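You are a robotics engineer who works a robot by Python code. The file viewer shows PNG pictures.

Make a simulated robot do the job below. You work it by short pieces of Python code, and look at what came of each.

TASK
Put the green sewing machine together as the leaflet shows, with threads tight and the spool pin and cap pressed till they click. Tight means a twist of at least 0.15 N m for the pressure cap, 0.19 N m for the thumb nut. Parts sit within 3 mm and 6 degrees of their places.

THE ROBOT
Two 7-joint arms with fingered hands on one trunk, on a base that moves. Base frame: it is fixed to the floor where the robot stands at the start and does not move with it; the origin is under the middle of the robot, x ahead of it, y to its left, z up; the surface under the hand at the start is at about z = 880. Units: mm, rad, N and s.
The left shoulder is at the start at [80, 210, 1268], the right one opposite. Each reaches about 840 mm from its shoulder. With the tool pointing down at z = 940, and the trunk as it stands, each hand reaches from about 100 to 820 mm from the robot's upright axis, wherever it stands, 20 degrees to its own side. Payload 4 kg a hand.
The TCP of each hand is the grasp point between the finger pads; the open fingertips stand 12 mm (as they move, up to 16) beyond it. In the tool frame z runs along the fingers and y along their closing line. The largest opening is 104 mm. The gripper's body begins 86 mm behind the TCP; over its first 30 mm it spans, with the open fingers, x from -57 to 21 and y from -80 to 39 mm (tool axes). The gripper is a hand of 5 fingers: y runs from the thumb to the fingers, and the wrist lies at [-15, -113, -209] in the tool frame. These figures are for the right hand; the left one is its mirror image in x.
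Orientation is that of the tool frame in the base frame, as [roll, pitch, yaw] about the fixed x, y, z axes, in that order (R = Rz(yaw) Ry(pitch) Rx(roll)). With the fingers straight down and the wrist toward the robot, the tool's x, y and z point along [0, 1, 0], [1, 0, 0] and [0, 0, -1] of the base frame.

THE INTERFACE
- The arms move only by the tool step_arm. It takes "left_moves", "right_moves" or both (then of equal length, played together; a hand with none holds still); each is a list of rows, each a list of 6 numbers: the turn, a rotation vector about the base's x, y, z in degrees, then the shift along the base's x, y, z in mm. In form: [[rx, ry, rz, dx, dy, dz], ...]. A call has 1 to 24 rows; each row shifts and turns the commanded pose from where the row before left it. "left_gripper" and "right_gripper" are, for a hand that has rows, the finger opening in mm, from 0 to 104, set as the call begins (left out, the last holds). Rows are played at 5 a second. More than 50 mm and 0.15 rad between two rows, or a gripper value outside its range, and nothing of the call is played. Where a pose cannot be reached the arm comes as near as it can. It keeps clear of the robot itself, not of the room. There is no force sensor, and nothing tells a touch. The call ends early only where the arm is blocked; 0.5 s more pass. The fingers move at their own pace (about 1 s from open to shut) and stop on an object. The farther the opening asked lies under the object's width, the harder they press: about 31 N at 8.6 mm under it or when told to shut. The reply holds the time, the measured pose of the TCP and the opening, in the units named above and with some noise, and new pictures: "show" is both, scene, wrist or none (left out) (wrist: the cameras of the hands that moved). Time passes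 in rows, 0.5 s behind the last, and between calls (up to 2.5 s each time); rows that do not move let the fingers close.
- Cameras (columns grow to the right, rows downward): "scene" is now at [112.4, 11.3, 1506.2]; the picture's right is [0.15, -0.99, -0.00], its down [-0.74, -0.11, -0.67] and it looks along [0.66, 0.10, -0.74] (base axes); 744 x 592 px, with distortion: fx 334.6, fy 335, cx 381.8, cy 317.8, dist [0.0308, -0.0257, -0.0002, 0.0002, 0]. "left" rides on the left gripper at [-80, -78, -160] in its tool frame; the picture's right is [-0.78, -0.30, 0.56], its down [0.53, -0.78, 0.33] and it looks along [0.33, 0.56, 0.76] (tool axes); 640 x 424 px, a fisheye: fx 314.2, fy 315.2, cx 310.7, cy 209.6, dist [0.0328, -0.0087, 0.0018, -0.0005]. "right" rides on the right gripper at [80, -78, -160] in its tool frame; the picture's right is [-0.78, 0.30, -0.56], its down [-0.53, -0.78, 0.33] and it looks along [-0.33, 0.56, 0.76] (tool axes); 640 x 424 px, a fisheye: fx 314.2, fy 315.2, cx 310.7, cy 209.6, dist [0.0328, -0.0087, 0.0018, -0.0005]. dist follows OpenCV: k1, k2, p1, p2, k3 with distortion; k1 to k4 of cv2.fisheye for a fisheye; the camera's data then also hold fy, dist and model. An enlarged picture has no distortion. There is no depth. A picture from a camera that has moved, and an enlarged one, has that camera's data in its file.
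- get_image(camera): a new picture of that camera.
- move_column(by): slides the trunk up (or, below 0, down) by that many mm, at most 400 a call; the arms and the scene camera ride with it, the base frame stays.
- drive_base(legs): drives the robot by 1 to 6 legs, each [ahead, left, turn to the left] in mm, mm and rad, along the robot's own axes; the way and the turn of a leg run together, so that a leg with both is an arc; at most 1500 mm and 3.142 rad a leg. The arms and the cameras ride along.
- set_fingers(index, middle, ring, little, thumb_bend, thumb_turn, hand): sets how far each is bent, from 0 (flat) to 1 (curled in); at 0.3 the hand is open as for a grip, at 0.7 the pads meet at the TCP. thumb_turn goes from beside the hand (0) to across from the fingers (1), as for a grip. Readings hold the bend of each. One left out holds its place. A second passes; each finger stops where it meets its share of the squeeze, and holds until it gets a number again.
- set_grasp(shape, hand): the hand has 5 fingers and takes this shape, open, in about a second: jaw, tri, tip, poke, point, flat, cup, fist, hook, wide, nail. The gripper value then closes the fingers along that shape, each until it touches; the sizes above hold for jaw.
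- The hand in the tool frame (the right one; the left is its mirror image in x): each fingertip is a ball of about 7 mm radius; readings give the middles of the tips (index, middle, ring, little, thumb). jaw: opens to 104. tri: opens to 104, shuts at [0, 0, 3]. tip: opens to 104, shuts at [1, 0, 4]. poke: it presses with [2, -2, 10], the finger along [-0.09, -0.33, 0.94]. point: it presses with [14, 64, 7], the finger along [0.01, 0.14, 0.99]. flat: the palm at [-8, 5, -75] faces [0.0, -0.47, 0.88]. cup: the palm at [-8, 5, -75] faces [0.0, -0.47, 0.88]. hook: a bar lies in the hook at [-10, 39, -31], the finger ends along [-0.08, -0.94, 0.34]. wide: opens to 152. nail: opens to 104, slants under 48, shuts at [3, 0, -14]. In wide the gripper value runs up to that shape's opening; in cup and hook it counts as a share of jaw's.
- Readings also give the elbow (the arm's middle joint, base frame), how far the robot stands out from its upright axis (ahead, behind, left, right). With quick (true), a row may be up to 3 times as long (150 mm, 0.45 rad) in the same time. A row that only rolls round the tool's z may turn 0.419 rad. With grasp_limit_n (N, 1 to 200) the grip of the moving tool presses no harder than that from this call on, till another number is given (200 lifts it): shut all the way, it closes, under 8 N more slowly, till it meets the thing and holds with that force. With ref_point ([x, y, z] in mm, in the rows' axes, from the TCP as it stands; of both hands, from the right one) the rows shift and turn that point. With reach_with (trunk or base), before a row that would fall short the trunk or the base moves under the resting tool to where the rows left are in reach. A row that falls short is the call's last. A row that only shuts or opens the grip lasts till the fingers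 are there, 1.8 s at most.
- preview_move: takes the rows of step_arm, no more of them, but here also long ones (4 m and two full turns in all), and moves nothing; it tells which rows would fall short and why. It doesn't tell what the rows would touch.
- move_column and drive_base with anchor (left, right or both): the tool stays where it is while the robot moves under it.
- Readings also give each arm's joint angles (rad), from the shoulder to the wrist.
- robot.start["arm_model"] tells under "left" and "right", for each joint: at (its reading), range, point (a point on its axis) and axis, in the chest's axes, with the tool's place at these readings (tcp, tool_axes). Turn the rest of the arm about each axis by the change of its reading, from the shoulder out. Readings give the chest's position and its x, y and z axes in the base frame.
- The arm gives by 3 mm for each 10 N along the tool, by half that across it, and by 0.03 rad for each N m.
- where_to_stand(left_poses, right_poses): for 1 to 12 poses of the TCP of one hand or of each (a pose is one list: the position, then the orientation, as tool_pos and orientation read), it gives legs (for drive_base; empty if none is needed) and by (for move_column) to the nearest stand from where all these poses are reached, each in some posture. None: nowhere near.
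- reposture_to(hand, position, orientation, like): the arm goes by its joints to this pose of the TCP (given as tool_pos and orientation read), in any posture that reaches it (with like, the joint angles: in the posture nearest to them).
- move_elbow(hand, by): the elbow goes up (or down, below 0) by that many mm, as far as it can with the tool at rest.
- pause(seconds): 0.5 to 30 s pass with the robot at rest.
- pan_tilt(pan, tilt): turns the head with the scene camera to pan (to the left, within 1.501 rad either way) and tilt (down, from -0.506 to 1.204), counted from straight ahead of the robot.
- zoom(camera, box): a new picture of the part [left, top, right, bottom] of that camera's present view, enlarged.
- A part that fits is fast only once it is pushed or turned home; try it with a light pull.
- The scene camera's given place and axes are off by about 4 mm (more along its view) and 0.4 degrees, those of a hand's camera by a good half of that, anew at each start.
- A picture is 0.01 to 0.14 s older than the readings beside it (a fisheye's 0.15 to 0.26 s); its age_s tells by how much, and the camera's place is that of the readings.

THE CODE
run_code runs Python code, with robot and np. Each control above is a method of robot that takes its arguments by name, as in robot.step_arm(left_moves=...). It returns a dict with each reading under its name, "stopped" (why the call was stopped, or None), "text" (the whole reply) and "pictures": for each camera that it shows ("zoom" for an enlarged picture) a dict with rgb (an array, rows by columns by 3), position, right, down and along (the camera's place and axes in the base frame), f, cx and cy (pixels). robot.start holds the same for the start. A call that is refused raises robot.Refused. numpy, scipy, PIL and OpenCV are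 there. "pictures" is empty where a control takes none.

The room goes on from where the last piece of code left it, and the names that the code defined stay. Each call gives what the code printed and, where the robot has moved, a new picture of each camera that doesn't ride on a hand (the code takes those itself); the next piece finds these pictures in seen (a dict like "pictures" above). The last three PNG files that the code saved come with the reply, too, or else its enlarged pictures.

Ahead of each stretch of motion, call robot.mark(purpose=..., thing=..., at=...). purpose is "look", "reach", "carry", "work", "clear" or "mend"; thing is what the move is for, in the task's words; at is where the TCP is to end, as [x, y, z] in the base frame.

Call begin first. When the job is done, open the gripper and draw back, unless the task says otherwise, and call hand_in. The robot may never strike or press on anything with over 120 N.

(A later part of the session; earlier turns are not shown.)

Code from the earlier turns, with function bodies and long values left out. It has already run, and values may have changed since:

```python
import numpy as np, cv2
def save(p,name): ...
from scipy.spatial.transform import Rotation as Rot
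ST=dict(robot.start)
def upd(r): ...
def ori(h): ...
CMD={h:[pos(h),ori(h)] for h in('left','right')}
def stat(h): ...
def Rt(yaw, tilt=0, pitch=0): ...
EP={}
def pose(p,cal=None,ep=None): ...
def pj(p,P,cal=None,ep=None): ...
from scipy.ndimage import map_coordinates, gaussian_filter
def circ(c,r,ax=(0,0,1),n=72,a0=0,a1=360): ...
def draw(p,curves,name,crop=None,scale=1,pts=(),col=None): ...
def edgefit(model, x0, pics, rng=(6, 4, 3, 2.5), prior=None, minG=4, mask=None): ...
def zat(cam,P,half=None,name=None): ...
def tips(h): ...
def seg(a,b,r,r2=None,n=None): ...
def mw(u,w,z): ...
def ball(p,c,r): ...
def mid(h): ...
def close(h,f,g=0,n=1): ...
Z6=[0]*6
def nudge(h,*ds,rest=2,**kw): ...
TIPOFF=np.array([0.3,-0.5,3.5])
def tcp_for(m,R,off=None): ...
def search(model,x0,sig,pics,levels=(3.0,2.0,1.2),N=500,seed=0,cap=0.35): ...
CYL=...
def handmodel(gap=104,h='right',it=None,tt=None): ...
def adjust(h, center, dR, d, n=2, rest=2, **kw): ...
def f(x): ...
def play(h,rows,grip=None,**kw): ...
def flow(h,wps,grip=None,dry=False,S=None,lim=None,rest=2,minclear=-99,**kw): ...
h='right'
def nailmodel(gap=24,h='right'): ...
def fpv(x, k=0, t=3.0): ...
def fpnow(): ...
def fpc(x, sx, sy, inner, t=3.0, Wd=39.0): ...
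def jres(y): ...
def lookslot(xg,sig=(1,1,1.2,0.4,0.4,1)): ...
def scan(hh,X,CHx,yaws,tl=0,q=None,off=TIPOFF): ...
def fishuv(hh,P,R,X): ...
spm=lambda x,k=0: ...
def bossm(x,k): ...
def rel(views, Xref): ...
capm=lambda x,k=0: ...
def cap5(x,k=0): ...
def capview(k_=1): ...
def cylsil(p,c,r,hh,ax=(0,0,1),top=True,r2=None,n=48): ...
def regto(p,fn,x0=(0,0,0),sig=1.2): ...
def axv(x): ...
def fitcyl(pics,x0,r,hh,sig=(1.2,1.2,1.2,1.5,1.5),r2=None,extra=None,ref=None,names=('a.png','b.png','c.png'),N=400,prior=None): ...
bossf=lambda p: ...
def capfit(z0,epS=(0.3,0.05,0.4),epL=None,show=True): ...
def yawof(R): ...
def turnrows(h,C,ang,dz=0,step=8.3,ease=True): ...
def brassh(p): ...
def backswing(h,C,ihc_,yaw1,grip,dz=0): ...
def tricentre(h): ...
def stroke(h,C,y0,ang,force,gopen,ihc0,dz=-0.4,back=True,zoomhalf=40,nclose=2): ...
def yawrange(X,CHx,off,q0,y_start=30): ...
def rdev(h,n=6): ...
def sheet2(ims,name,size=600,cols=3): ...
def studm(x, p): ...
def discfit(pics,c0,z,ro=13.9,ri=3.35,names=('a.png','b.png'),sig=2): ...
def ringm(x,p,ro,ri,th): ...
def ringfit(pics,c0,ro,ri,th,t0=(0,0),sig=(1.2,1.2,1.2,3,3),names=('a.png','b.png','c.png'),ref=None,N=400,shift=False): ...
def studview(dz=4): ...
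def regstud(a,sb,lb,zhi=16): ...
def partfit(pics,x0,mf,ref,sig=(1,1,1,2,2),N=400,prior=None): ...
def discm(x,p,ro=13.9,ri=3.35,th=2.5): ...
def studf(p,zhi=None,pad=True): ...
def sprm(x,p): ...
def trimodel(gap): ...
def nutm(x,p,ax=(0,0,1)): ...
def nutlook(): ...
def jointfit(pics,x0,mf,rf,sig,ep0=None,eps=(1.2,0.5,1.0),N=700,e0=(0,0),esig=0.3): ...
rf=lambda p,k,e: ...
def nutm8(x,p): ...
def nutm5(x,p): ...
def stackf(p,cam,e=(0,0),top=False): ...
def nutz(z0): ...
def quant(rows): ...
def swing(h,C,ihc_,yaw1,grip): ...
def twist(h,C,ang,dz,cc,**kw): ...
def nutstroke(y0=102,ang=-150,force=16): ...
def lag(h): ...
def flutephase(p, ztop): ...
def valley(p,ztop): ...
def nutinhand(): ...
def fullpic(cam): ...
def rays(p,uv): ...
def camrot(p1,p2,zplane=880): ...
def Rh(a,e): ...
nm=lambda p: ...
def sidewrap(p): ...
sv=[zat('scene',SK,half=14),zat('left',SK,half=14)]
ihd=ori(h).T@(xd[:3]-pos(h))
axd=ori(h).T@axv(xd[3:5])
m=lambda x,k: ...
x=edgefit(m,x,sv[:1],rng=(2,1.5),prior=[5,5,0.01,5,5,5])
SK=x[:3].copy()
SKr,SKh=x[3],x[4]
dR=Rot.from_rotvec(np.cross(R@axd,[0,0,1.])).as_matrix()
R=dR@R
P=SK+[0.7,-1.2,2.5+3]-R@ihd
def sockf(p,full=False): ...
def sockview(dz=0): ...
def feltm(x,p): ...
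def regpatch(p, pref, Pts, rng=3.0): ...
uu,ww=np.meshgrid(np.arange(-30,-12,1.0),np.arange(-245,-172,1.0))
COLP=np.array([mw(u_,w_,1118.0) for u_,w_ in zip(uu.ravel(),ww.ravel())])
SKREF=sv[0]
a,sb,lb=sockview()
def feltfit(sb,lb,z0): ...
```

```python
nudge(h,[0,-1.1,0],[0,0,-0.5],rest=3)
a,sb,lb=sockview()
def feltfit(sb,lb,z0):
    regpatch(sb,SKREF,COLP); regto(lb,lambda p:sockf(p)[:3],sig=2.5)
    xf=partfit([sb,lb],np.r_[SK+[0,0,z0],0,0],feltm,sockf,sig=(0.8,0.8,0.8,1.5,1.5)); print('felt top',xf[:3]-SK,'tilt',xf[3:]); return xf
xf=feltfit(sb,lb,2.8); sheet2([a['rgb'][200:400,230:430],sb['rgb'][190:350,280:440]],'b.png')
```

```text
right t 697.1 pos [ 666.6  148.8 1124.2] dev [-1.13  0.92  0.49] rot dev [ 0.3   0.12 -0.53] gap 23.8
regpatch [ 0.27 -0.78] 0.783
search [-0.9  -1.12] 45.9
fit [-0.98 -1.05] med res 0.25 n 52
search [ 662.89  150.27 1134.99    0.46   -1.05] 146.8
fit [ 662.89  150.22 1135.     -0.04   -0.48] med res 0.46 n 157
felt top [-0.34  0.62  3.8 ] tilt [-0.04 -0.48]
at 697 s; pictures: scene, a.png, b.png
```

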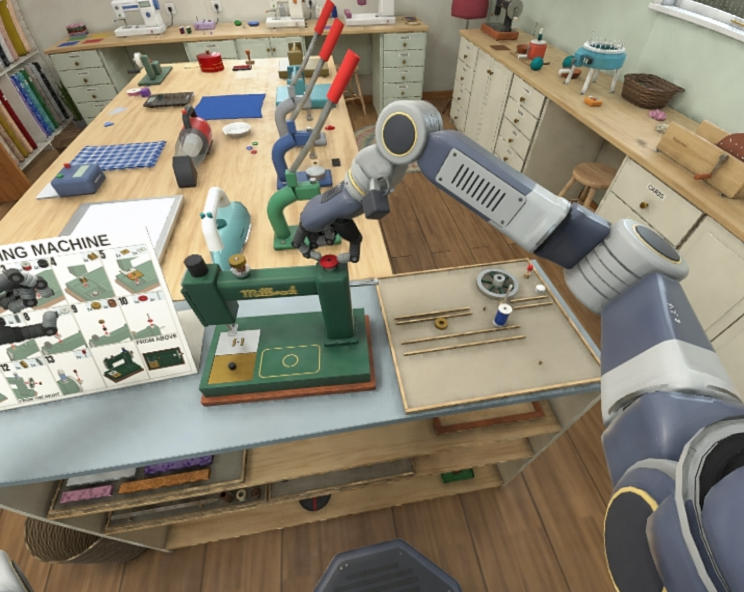

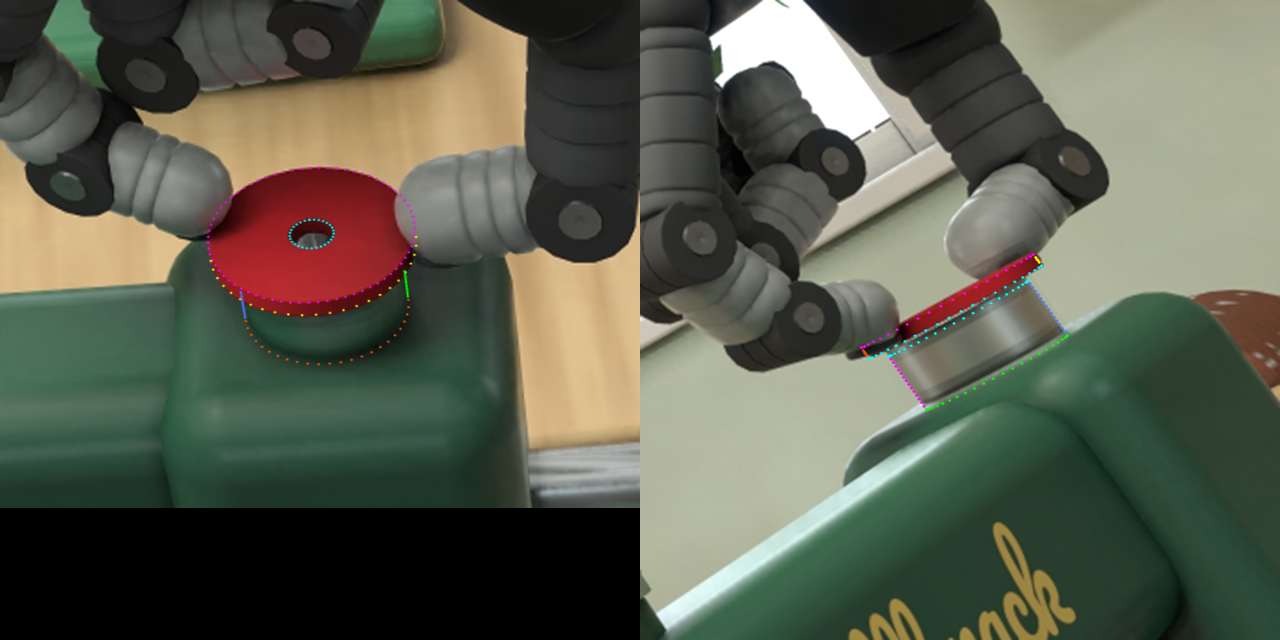

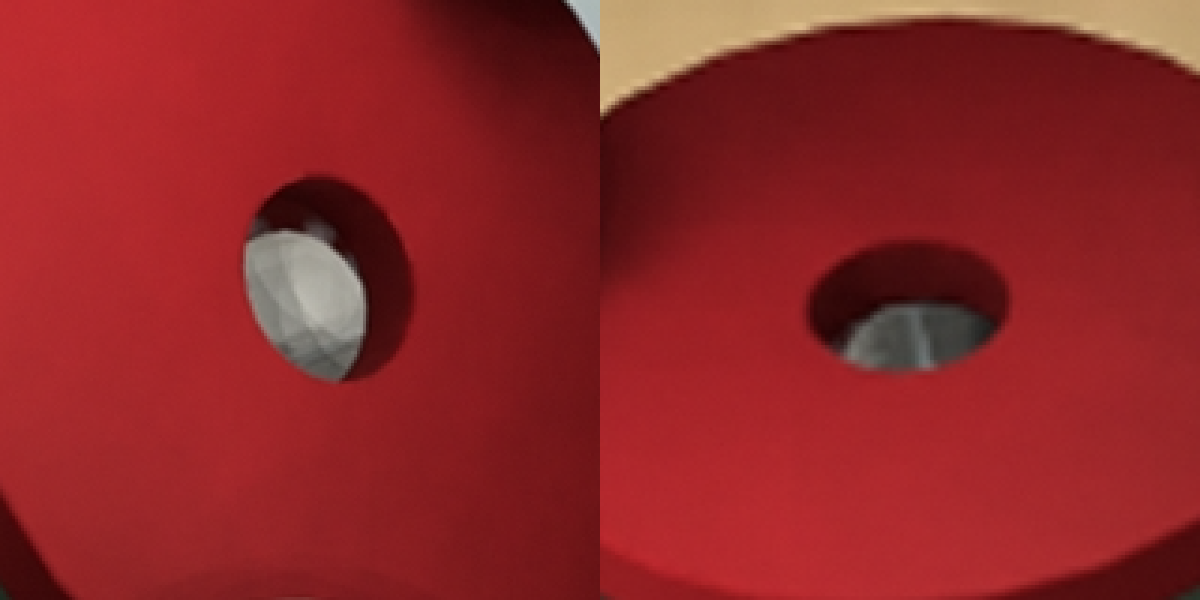

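```python
nudge(h,[0.1,-1.0,0.2],rest=3)
a,sb,lb=sockview()
xf=feltfit(sb,lb,2.8); sheet2([a['rgb'][200:400,230:430],sb['rgb'][190:350,280:440]],'b.png')
PN=np.array([696.6,-246.0,964.0]); z=zat('scene',PN-[0,0,32],half=24); save(z,'c.png')
```

```text
right t 698.0 pos [ 666.9  150.  1125.2] dev [-0.93  3.12  1.29] rot dev [ 0.28  0.06 -0.53] gap 24.2
regpatch [ 0.29 -0.79] 0.781
search [-0.94 -1.08] 45.4
fit [-1.   -0.95] med res 0.28 n 52
search [ 662.66  149.24 1134.82    0.05   -0.61] 146.8
fit [ 662.71  149.2  1134.83    0.01   -0.08] med res 0.46 n 159
felt top [-0.53 -0.4   3.63] tilt [ 0.01 -0.08]
at 698 s; pictures: scene, a.png, b.png, c.png
```

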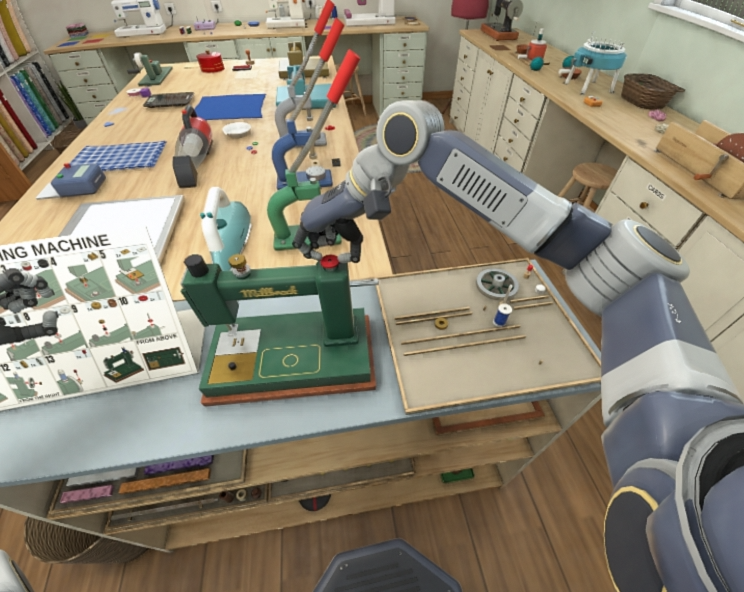

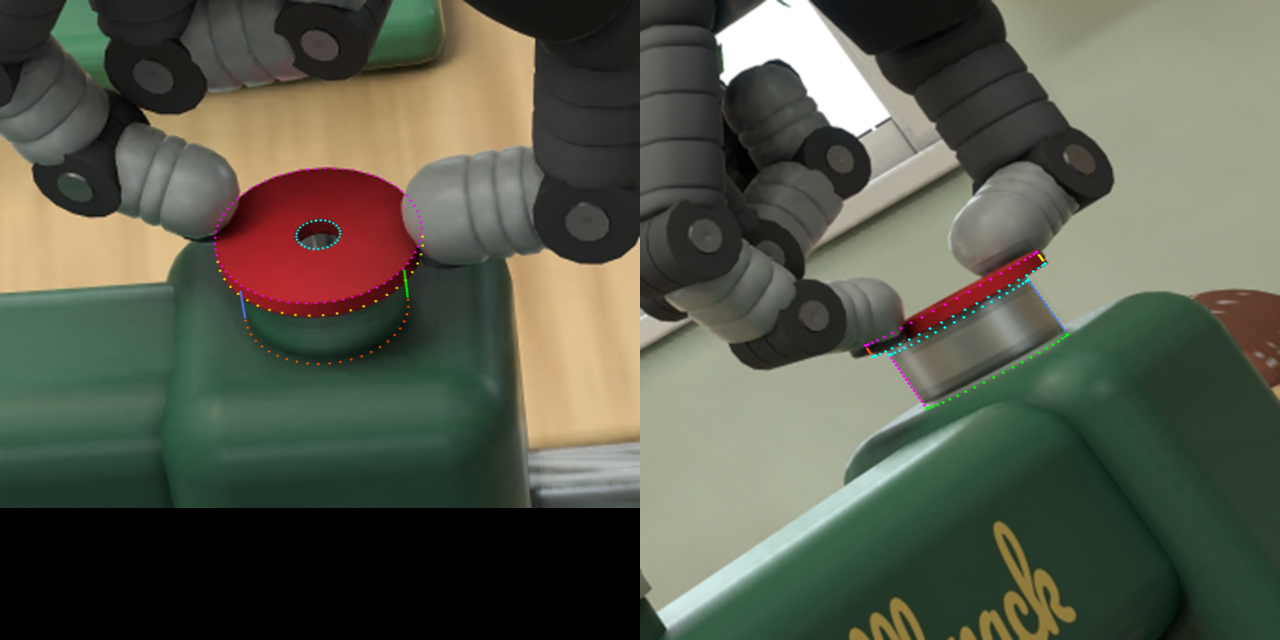

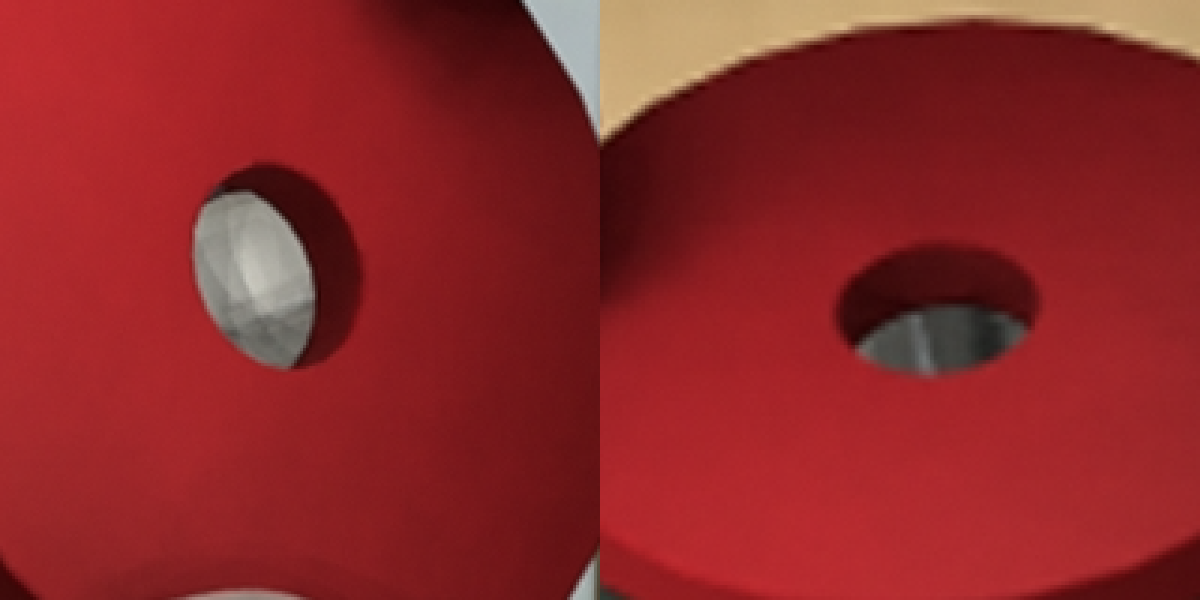

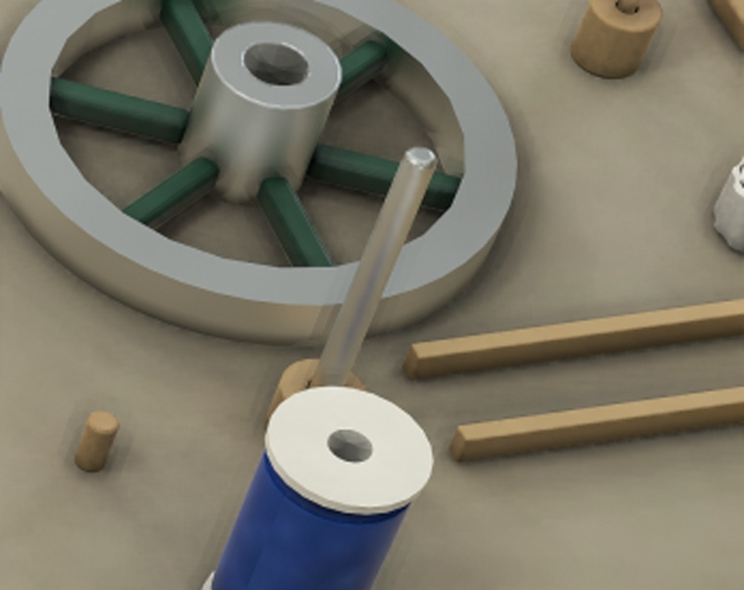

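```python
def pinm(x,p,L_=56,r=3.0):
    ax=axv(x[3:5]); c=np.array(x[:3]); s=cylsil(p,c-ax*1.0,r,56,ax)[2:]
    return [np.linspace(q[0],q[0]+(q[-1]-q[0])*(L_/56),40) for q in s]+[circ(c,r-1,ax,n=16)]
m=lambda x,k:pinm([x[0],x[1],964.16,x[2],x[3]],z,L_=50)
x=search(m,[*PN[:2],0,0],[1,1,0.7,0.7],[z],N=300); x=edgefit(m,x,[z],rng=(2,1.5)); draw(z,m(x,0),'c.png'); PN=np.r_[x[:2],964.16]
robot.mark(purpose='clear',thing='spool felt',at=[668,125,1175])
play(h,[Z6,[0,0,0,0,0,5],[0,0,0,0,-2,14],[0,0,0,0,-8,18],[0,0,0,0,-14,12]],grip=40,grasp_limit_n=200)
upd(robot.set_grasp(shape='tip',hand='right'))
sbf=zat('scene',SK,half=16); save(sbf,'a.png'); regpatch(sbf,SKREF,COLP); o=discfit([sbf],SK,SK[2]+2.5,ro=16,ri=3.4,names=('a.png',),sig=0.6); print('felt',o[0][:2]-SK[:2])
R=Rt(70,0); P=tcp_for(PN-[0,0,11],R,TIPOFF)
robot.mark(purpose='reach',thing='spool pin',at=[float(v) for v in P])
flow(h,[([680,-60,1150],R),(P+[0,10,75],R),(P+[0,0,20],R),(P,R)],grip=22,S=handmodel(22),v1=4,rest=3,dry=True)
```

```text
search [ 698.18 -247.01   -0.37    1.02] 81.9
fit [ 697.93 -247.12   -1.68    1.58] med res 0.16 n 91
regpatch [ 0.22 -0.4 ] 0.55
search [663.21 148.87   1.  ] 99.5
fit [663.39 148.94   1.  ] med res 0.3 n 102
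felt [ 0.16 -0.66]
rows 14 near {} | every row is in reach
at 701 s; pictures: scene, c.png, a.png
```

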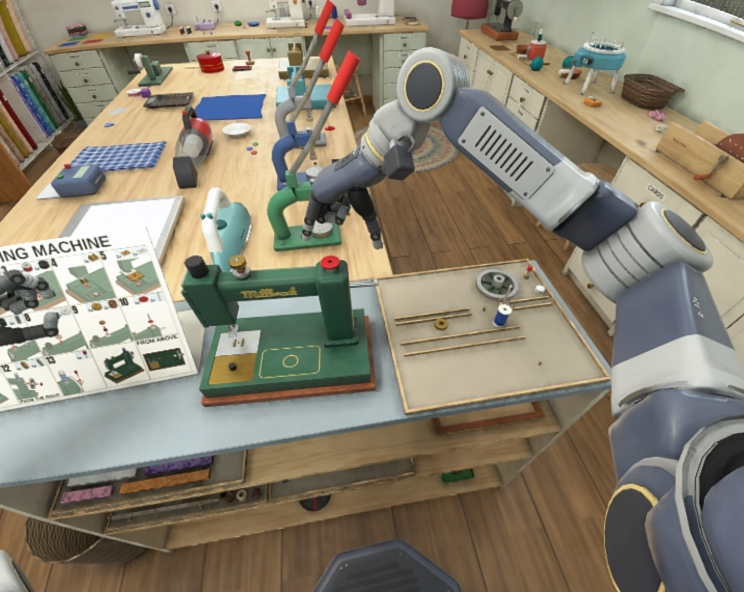

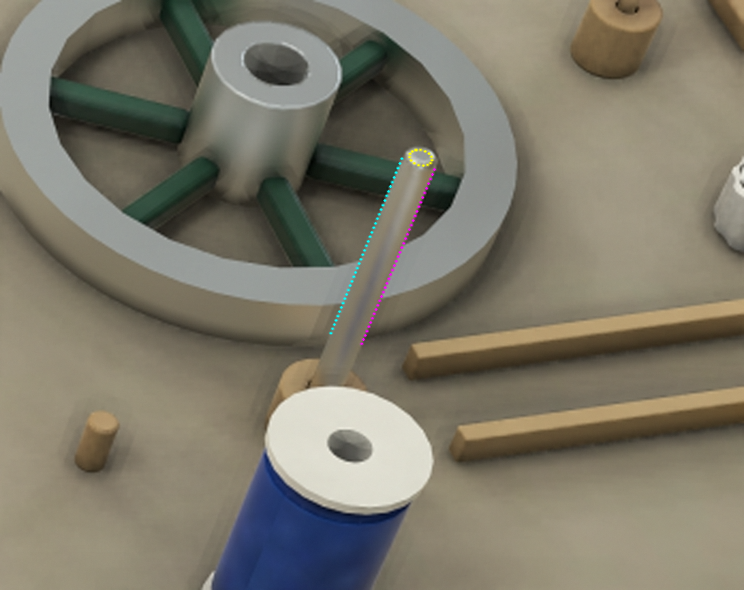

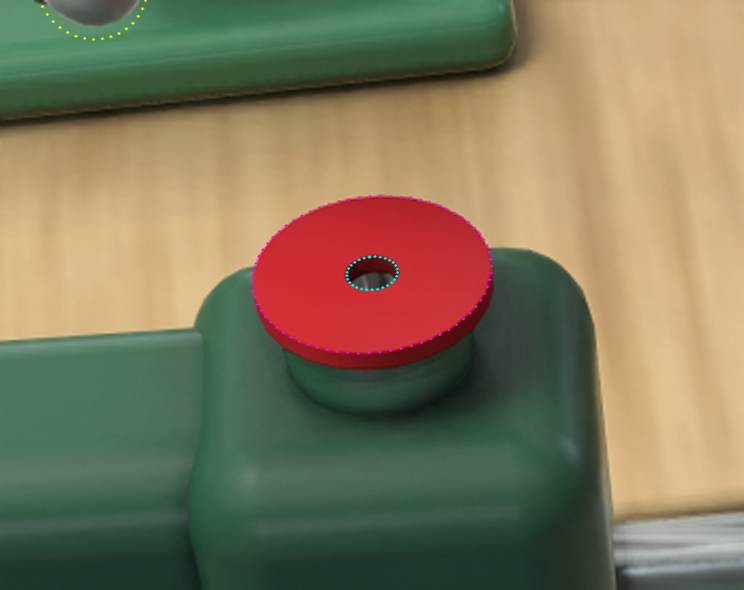

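```python
FC=np.r_[o[0][:2],SK[2]+2.5]; FREF=sbf
flow(h,[([680,-60,1150],R),(P+[0,10,75],R),(P+[0,0,20],R),(P,R)],grip=22,S=handmodel(22),v1=4,rest=4)
a=zat('right',PN-[0,0,12],half=55); sb=zat('scene',PN-[0,0,20],half=24)
sheet2([draw(p_,pinm([*PN,0,0],p_)+[ball(p_,t_,7) for t_ in tips(h)[[0,4]]],None) for p_ in (a,sb)],'a.png',size=744); print(mid(h)-PN,ST['right_fingertips'])
```

```text
rows 14 near {} | every row is in reach
right t 707.7 pos [ 696.6 -243.2  959.7] dev [-1.78  3.55  3.04] rot dev [ 0.01  0.12 -0.09] gap 21.3
elbow [386.5, -256.9, 1183.8] [0.764, 1.316, -1.147, 0.407, 1.731, -1.539, -1.653]
[-1.13  3.04 -8.06] [[-0.8, 18.1, 4.3], [-7.4, -4.0, -47.2], [-25.3, -7.1, -55.1], [-37.3, -7.9, -61.8], [-0.2, -19.6, 2.9]]
at 708 s; pictures: scene, a.png
```

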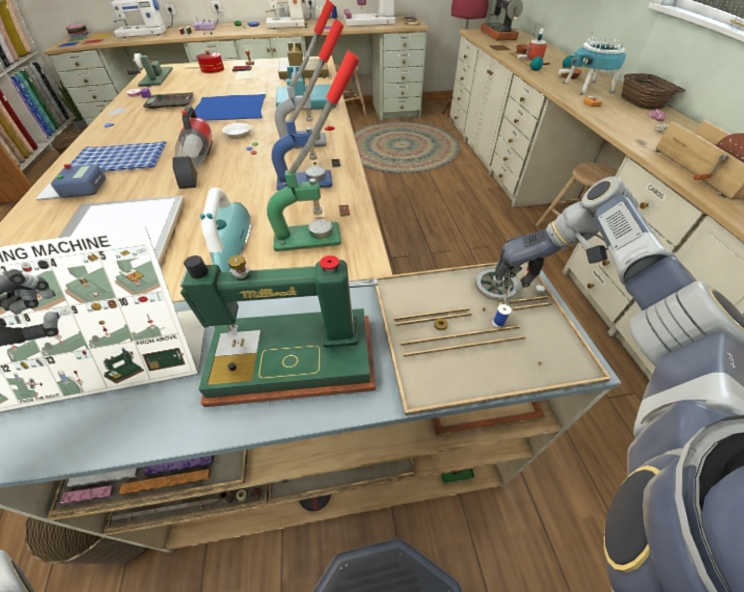

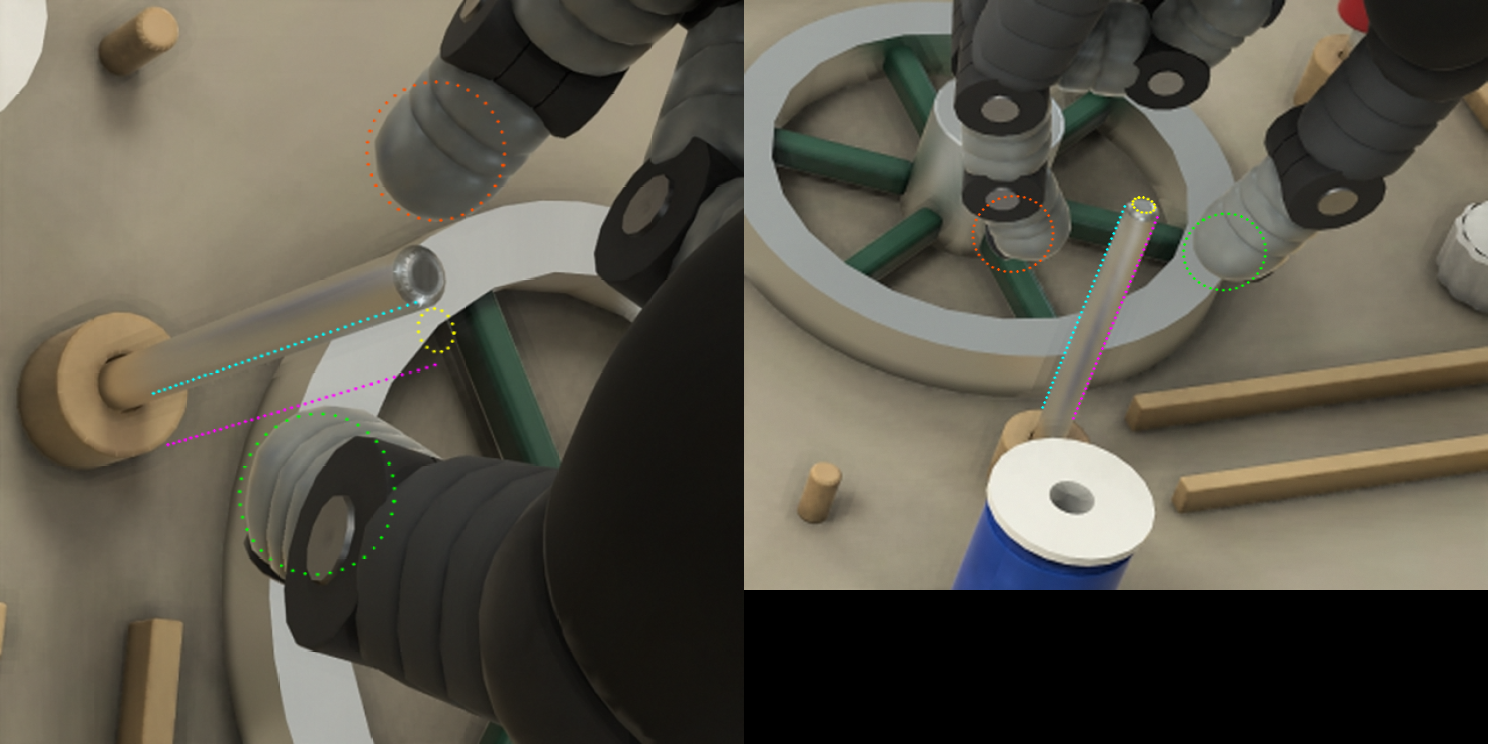

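```python
d3=rel([(a,pj(a,mid(h))[0],(363,236.6)),(sb,(387.5,231),(399,207))],mid(h)); print('in tool',ori(h).T@d3)
```

```text
rel (base) [-1.57  1.46  8.75] miss [0.56, 0.56]
in tool [ 1.99  0.82 -8.75]
at 708 s; pictures: none, as the robot has not moved
```

```python
nudge(h,[-0.3,0.9,-2.5],rest=3)
a=zat('right',mid(h),half=55); sb=zat('scene',mid(h)-[0,0,5],half=24); save(sb,'b.png')
draw(a,[ball(a,t_,7) for t_ in tips(h)[[0,4]]],'a.png'); print(ST['right_fingertips'],pj(a,mid(h)),pj(sb,tips(h)[[0,4]]))
```

```text
right t 708.6 pos [ 696.4 -245.5  957.8] dev [-1.68  0.35  3.64] rot dev [ 0.05  0.04 -0.2 ] gap 21.3
[[-0.8, 18.1, 4.3], [-7.4, -4.0, -47.2], [-25.3, -7.1, -55.1], [-37.3, -7.9, -61.8], [-0.2, -19.6, 2.9]] [[314.79 303.56]] [[269.79 252.77]
 [480.86 271.22]]
at 709 s; pictures: scene, b.png, a.png
```

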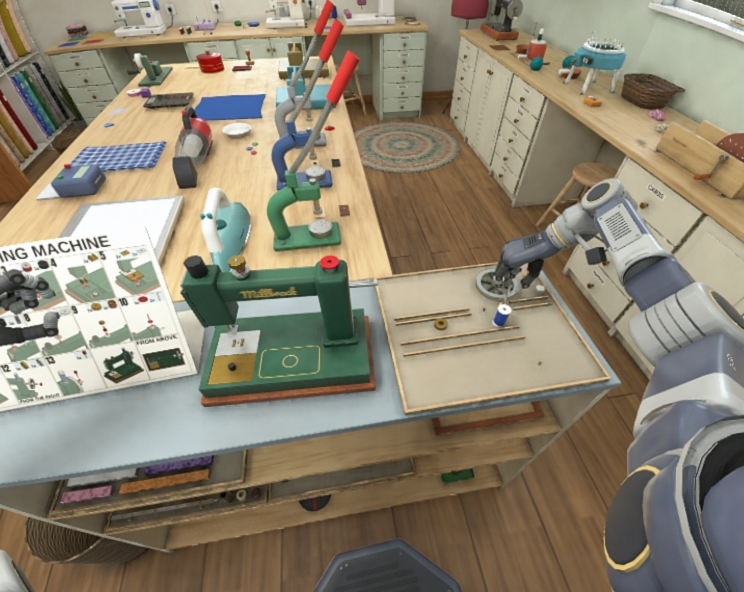

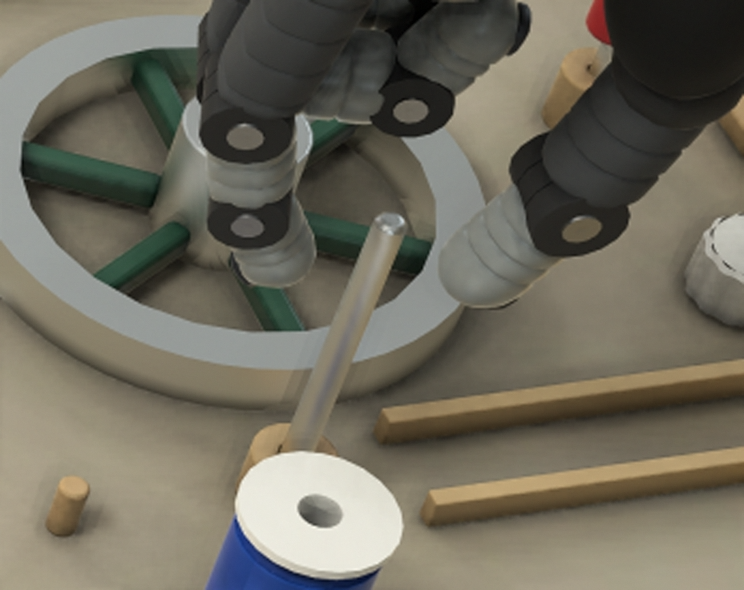

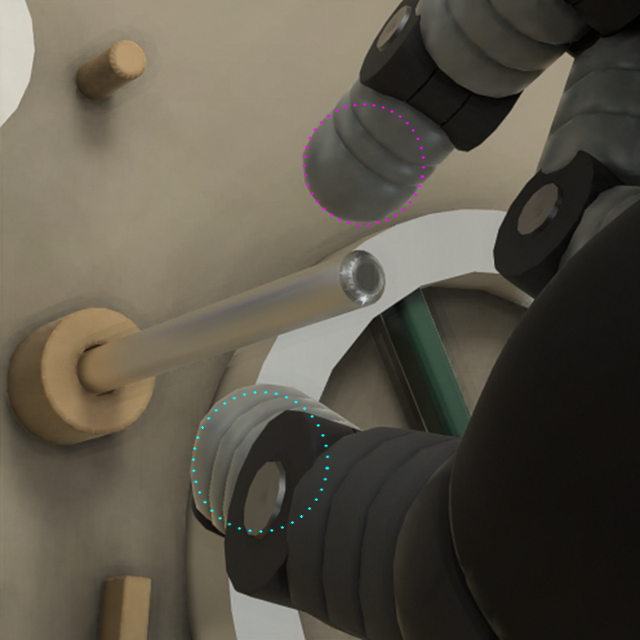

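```python
d3=rel([(a,pj(a,mid(h))[0],(365,276)),(sb,(377,257),(391,222))],mid(h)); dt=ori(h).T@d3; print('in tool',dt)
if abs(dt[0]-1.2)<1.5:
    close(h,10,n=3)
    a=zat('right',mid(h),half=55); save(a,'a.png')
    if ST['right_finger_gap']>1.5:
        robot.mark(purpose='carry',thing='spool pin',at=[664,149,1198])
        nudge(h,[0,0,5],[0,0,9],[0,0,10],[0,0,8],rest=3); print(ST['right_fingertips'])
        a=zat('right',mid(h)-[0,0,22],half=70); sb=zat('scene',mid(h)-[0,0,25],half=26); save(sb,'b.png'); save(a,'c.png')
```

```text
rel (base) [-0.64  0.9  10.29] miss [0.32, 0.32]
in tool [  0.92   0.63 -10.29]
right t 710.7 pos [ 696.5 -245.5  957.8] dev [-1.58  0.35  3.64] rot dev [ 0.05  0.04 -0.2 ] gap 2.2
tips [0.6, 6.2, 4.2] [0.3, -9.3, 2.1] mid [ 695.54 -246.8   954.65]
right t 712.3 pos [ 697.6 -245.4  989.3] dev [-0.48  0.45  3.14] rot dev [ 0.05  0.04 -0.2 ] gap 1.8
[[0.5, 7.3, 3.9], [-7.9, -3.4, -57.7], [-25.2, -3.4, -65.9], [-37.7, -5.7, -69.7], [0.3, -9.3, 2.1]]
at 712 s; pictures: scene, a.png, b.png, c.png
```

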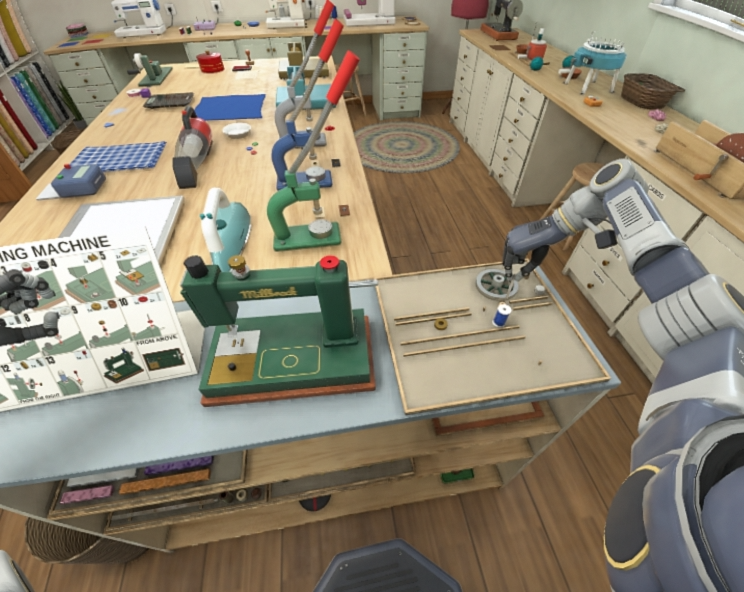

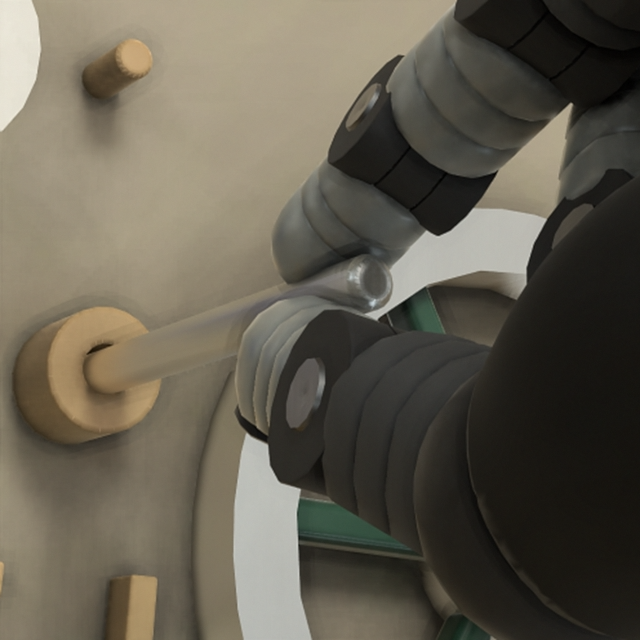

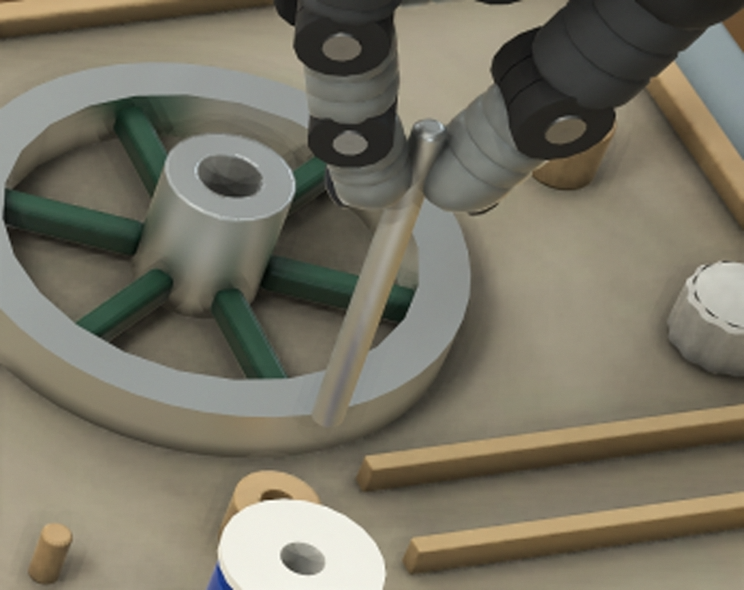

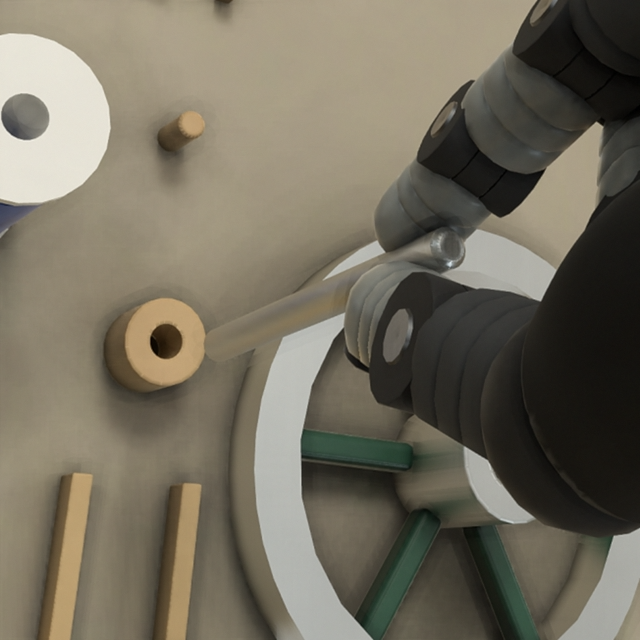

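```python
CYL.pop('pin',None)
Sp=np.vstack([handmodel(4),seg([0.5,-1,-7],[0.5,-1,66],3)])
R=Rt(70,0); P=np.r_[FC[:2]+[0.5,-0.5],1207.0]-R@np.array([0.6,-1.2,0])
flow(h,[(CMD[h][0]+[0,5,70],None),([680,20,1215],None),(P+[3,-25,18],None),(P,R)],S=Sp,v=40,v1=4,rest=4)
def pinview(zb):
    c=FC+[0,0,zb+25]
    return zat('right',FC+[0,0,zb+28],half=62),zat('scene',c,half=26),zat('left',c,half=30)
a,sb,lb=pinview(6); save(a,'a.png'); save(sb,'b.png'); save(lb,'c.png')
```

```text
rows 16 near {} | every row is in reach
right t 717.2 pos [ 663.9  150.6 1209.9] dev [-0.97  1.23  2.9 ] rot dev [-0.01  0.07 -0.2 ] gap 1.8
elbow [462.7, -173.4, 1295.1] [0.377, 1.682, -1.134, 1.176, 1.752, -1.415, -0.375]
at 717 s; pictures: scene, a.png, b.png, c.png
```

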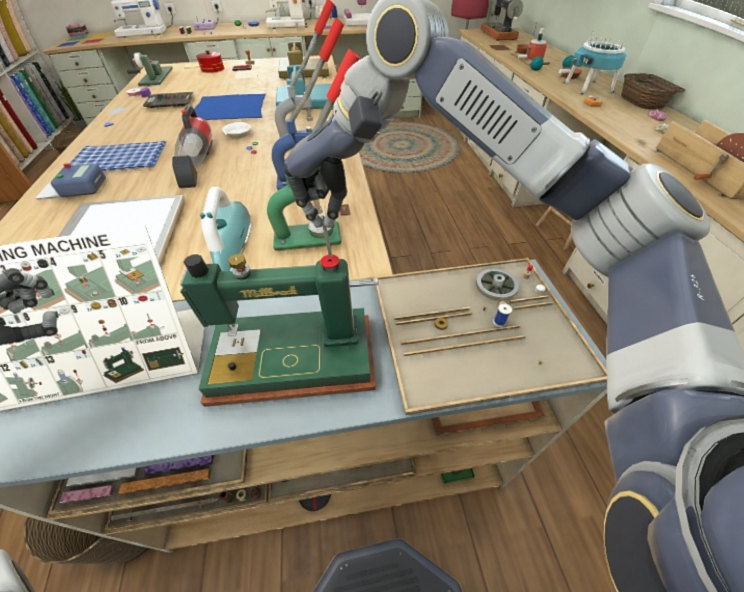

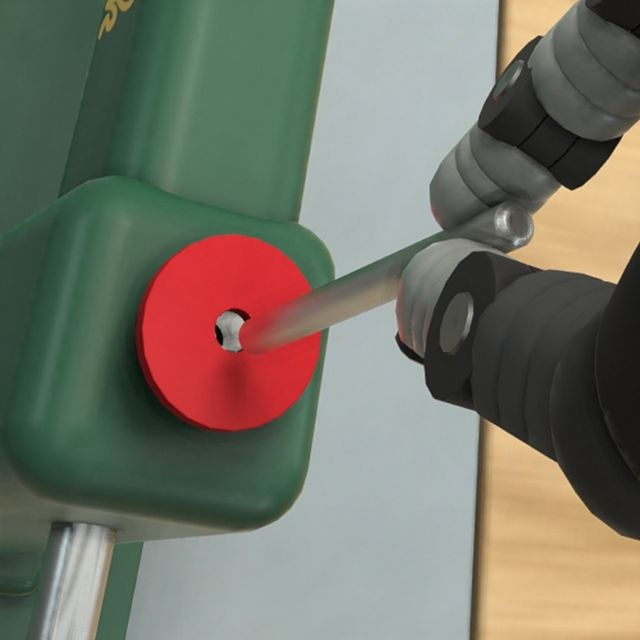

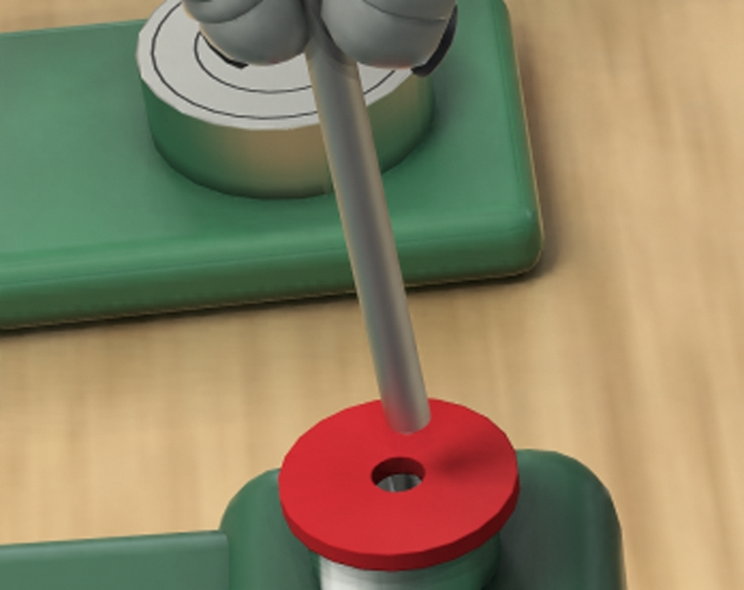

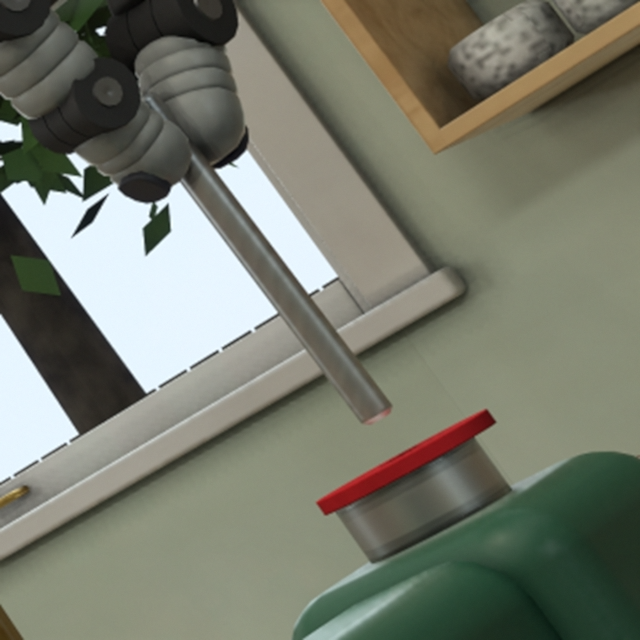

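```python
def feltref(p): 
    s=cylsil(p,FC,16,2.5,top=False)
    if pose(p)[0][2]>FC[2]+60: return [circ(FC,16,n=72),s[1]]
    return [s[0],s[1],np.linspace(s[2][0],s[2][-1],5),np.linspace(s[3][0],s[3][-1],5)]+[np.linspace(q[3],q[-1],10) for q in cylsil(p,SK,SKr,12)[2:]]
def pinb(x,p,Ls=52,r=2.95):
    # x: foot centre, lean
    ax=axv(x[3:5]); c=np.array(x[:3]); s=cylsil(p,c+ax*Ls,r,Ls-1.0,ax,top=False)
    return [np.linspace(q[0],q[-1],50) for q in s[2:]]+[cylsil(p,c+ax*1,r-0.8,1.0,ax,top=False)[1]]
def pinfit(pics,zb,x0=(0,0,0,0),Ls=52):
    for p_,s_ in zip(pics,(2.0,0.7,2.0)): regto(p_,feltref,sig=s_)
    x=partfit(pics,np.r_[FC+[x0[0],x0[1],zb],x0[2:]],lambda x,p:pinb(x,p,Ls),feltref,sig=(1.3,1.3,1.5,1.5,1.5),N=700); print('foot',x[:3]-FC,'lean',x[3:]); return x
xp=pinfit([a,sb,lb],8,(0,-2,0,2))
```

```text
search [-0.25  0.23] 89.0
fit [-0.23  0.29] med res 0.2 n 92
search [ 0.17 -0.5 ] 89.5
fit [ 0.19 -0.4 ] med res 0.2 n 87
search [-1.28  0.11] 58.1
fit [-1.13  0.17] med res 0.29 n 61
search [ 662.38  146.24 1142.78    0.4     3.18] 301.2
fit [ 662.32  146.31 1142.77    0.03    3.18] med res 0.41 n 326
foot [-1.07 -2.64  9.06] lean [0.03 3.18]
at 717 s; pictures: a.png
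```

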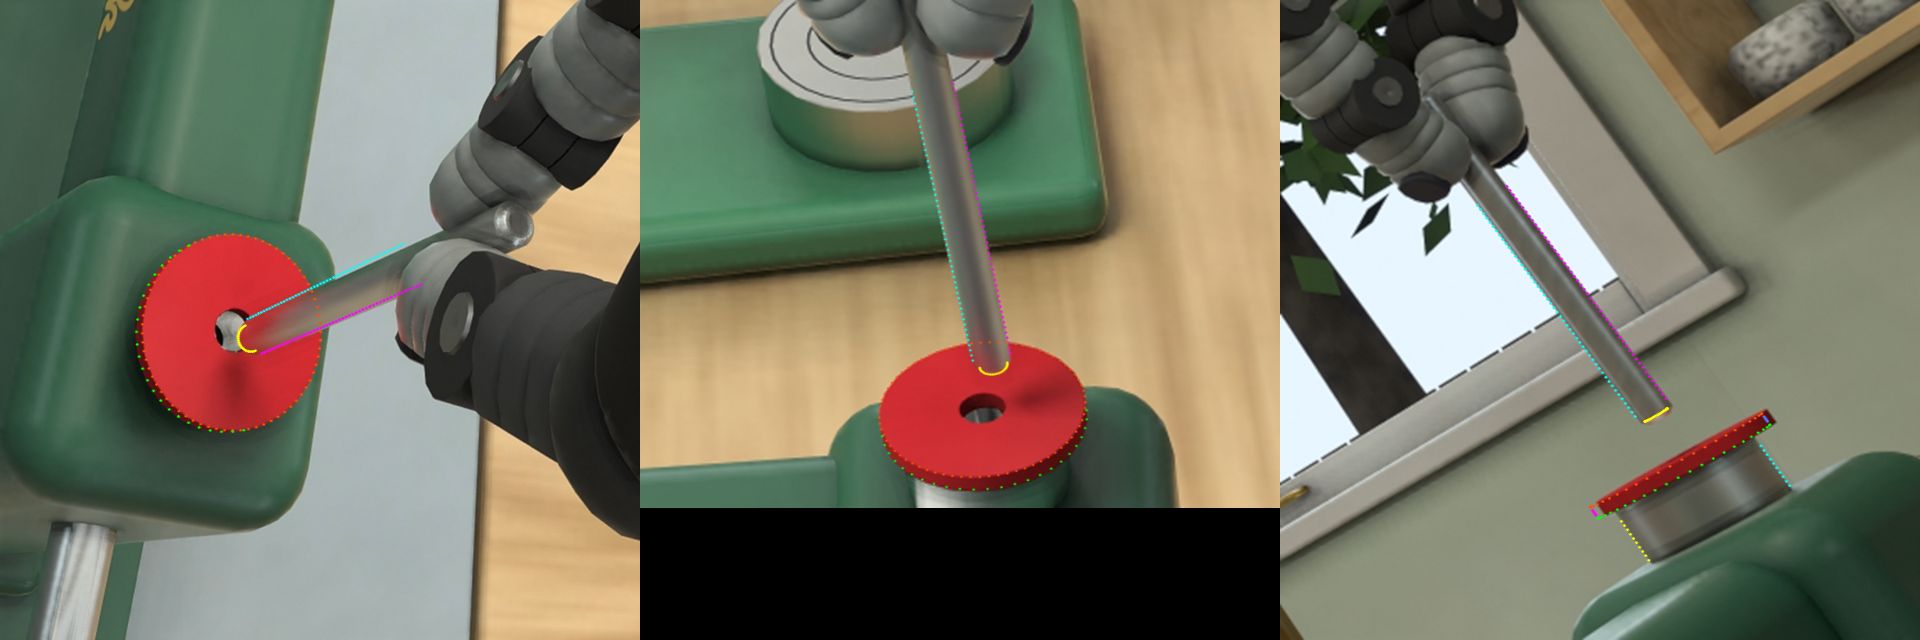

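```python
adjust(h,xp[:3],Rot.from_rotvec(np.radians([3.1,0,0])).as_matrix(),[0.9,2.8,-7.0],n=3,rest=4)
a,sb,lb=pinview(2); xp=pinfit([a,sb,lb],2)
```

```text
right t 718.6 pos [ 666.8  151.8 1201.8] dev [1.03 3.27 1.67] rot dev [-0.19 -0.14 -0.05] gap 1.8
search [-0.49  0.12] 90.2
fit [-0.45  0.12] med res 0.45 n 92
search [ 0.13 -0.51] 89.2
fit [ 0.2  -0.47] med res 0.25 n 91
search [-1.34  0.2 ] 58.5
fit [-1.11  0.18] med res 0.29 n 60
search [ 665.04  149.69 1134.14    0.19    0.34] 266.1
fit [ 664.81  149.85 1134.06    0.05    0.3 ] med res 0.4 n 279
foot [1.41 0.9  0.36] lean [0.05 0.3 ]
at 719 s; pictures: scene, a.png
```

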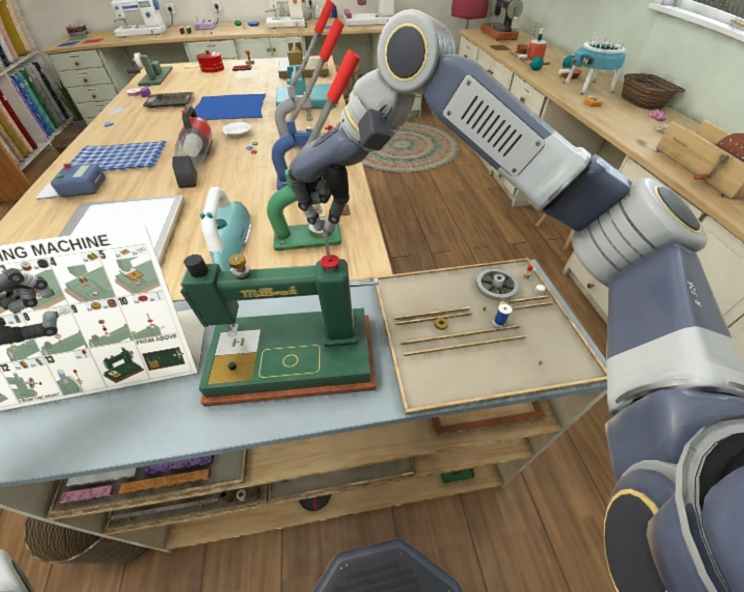

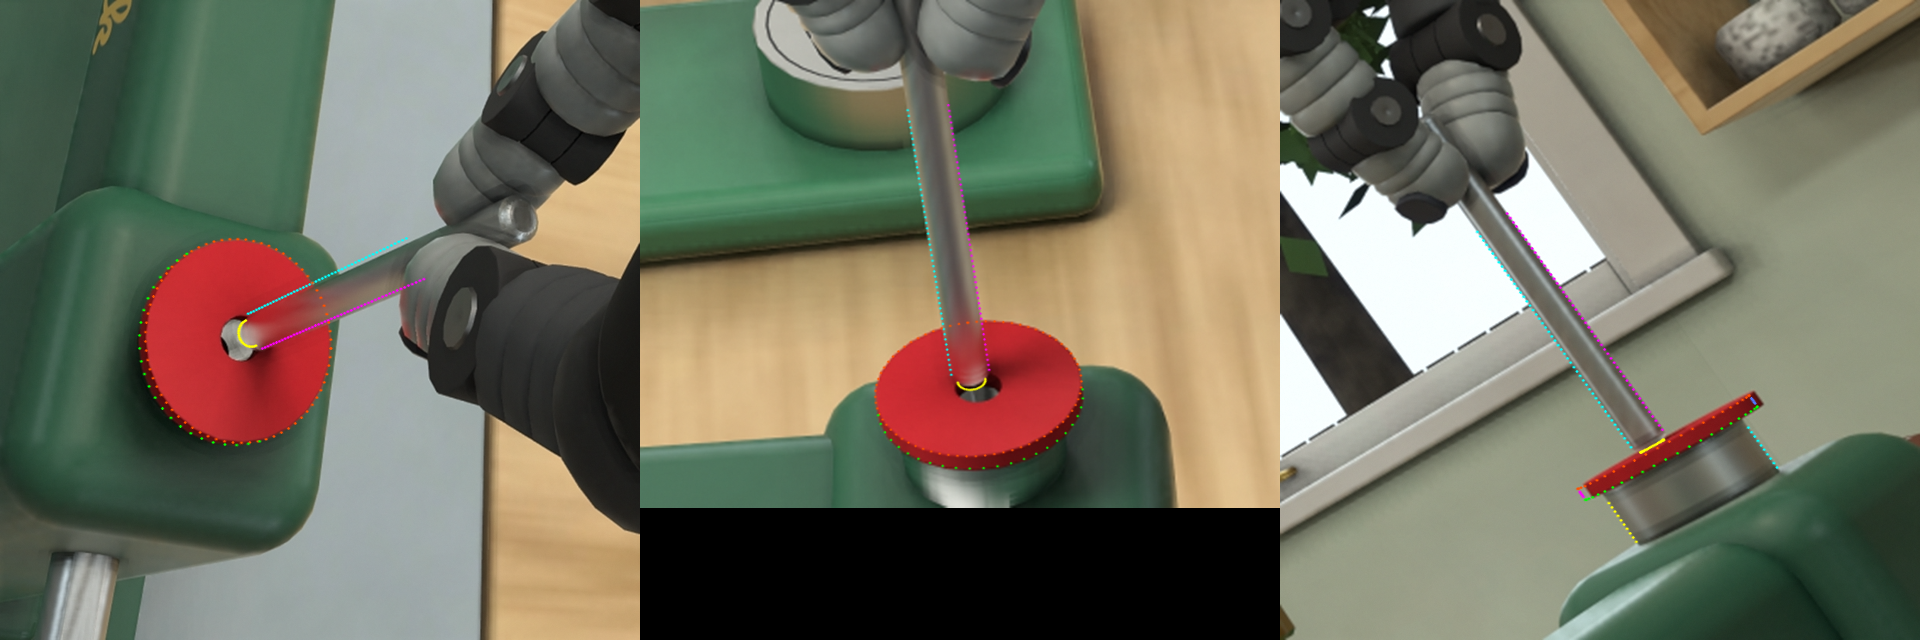

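```python
import inspect
a,sb,lb=pinview(0.5); xp=pinfit([a,sb,lb],0.5,x0=(1.4,0.9,0,0)); stat(h); print(CMD[h][0])
sheet2([a['rgb'],sb['rgb'],lb['rgb']],'b.png',size=640) if False else None
```

```text
search [-0.46  0.11] 90.0
fit [-0.37  0.12] med res 0.45 n 92
search [ 0.13 -0.58] 89.5
fit [ 0.2  -0.48] med res 0.22 n 91
search [-1.35  0.12] 58.4
fit [-1.12  0.16] med res 0.25 n 60
search [ 664.85  149.82 1134.13    0.54    0.06] 259.0
fit [ 664.77  149.87 1134.04    0.12    0.23] med res 0.29 n 268
foot [1.38 0.93 0.34] lean [0.12 0.23]
right t 718.6 pos [ 666.8  151.8 1201.8] dev [1.03 3.27 1.67] rot dev [-0.19 -0.14 -0.05] gap 1.8
[ 665.77  148.53 1200.13]
at 719 s; pictures: a.png
```

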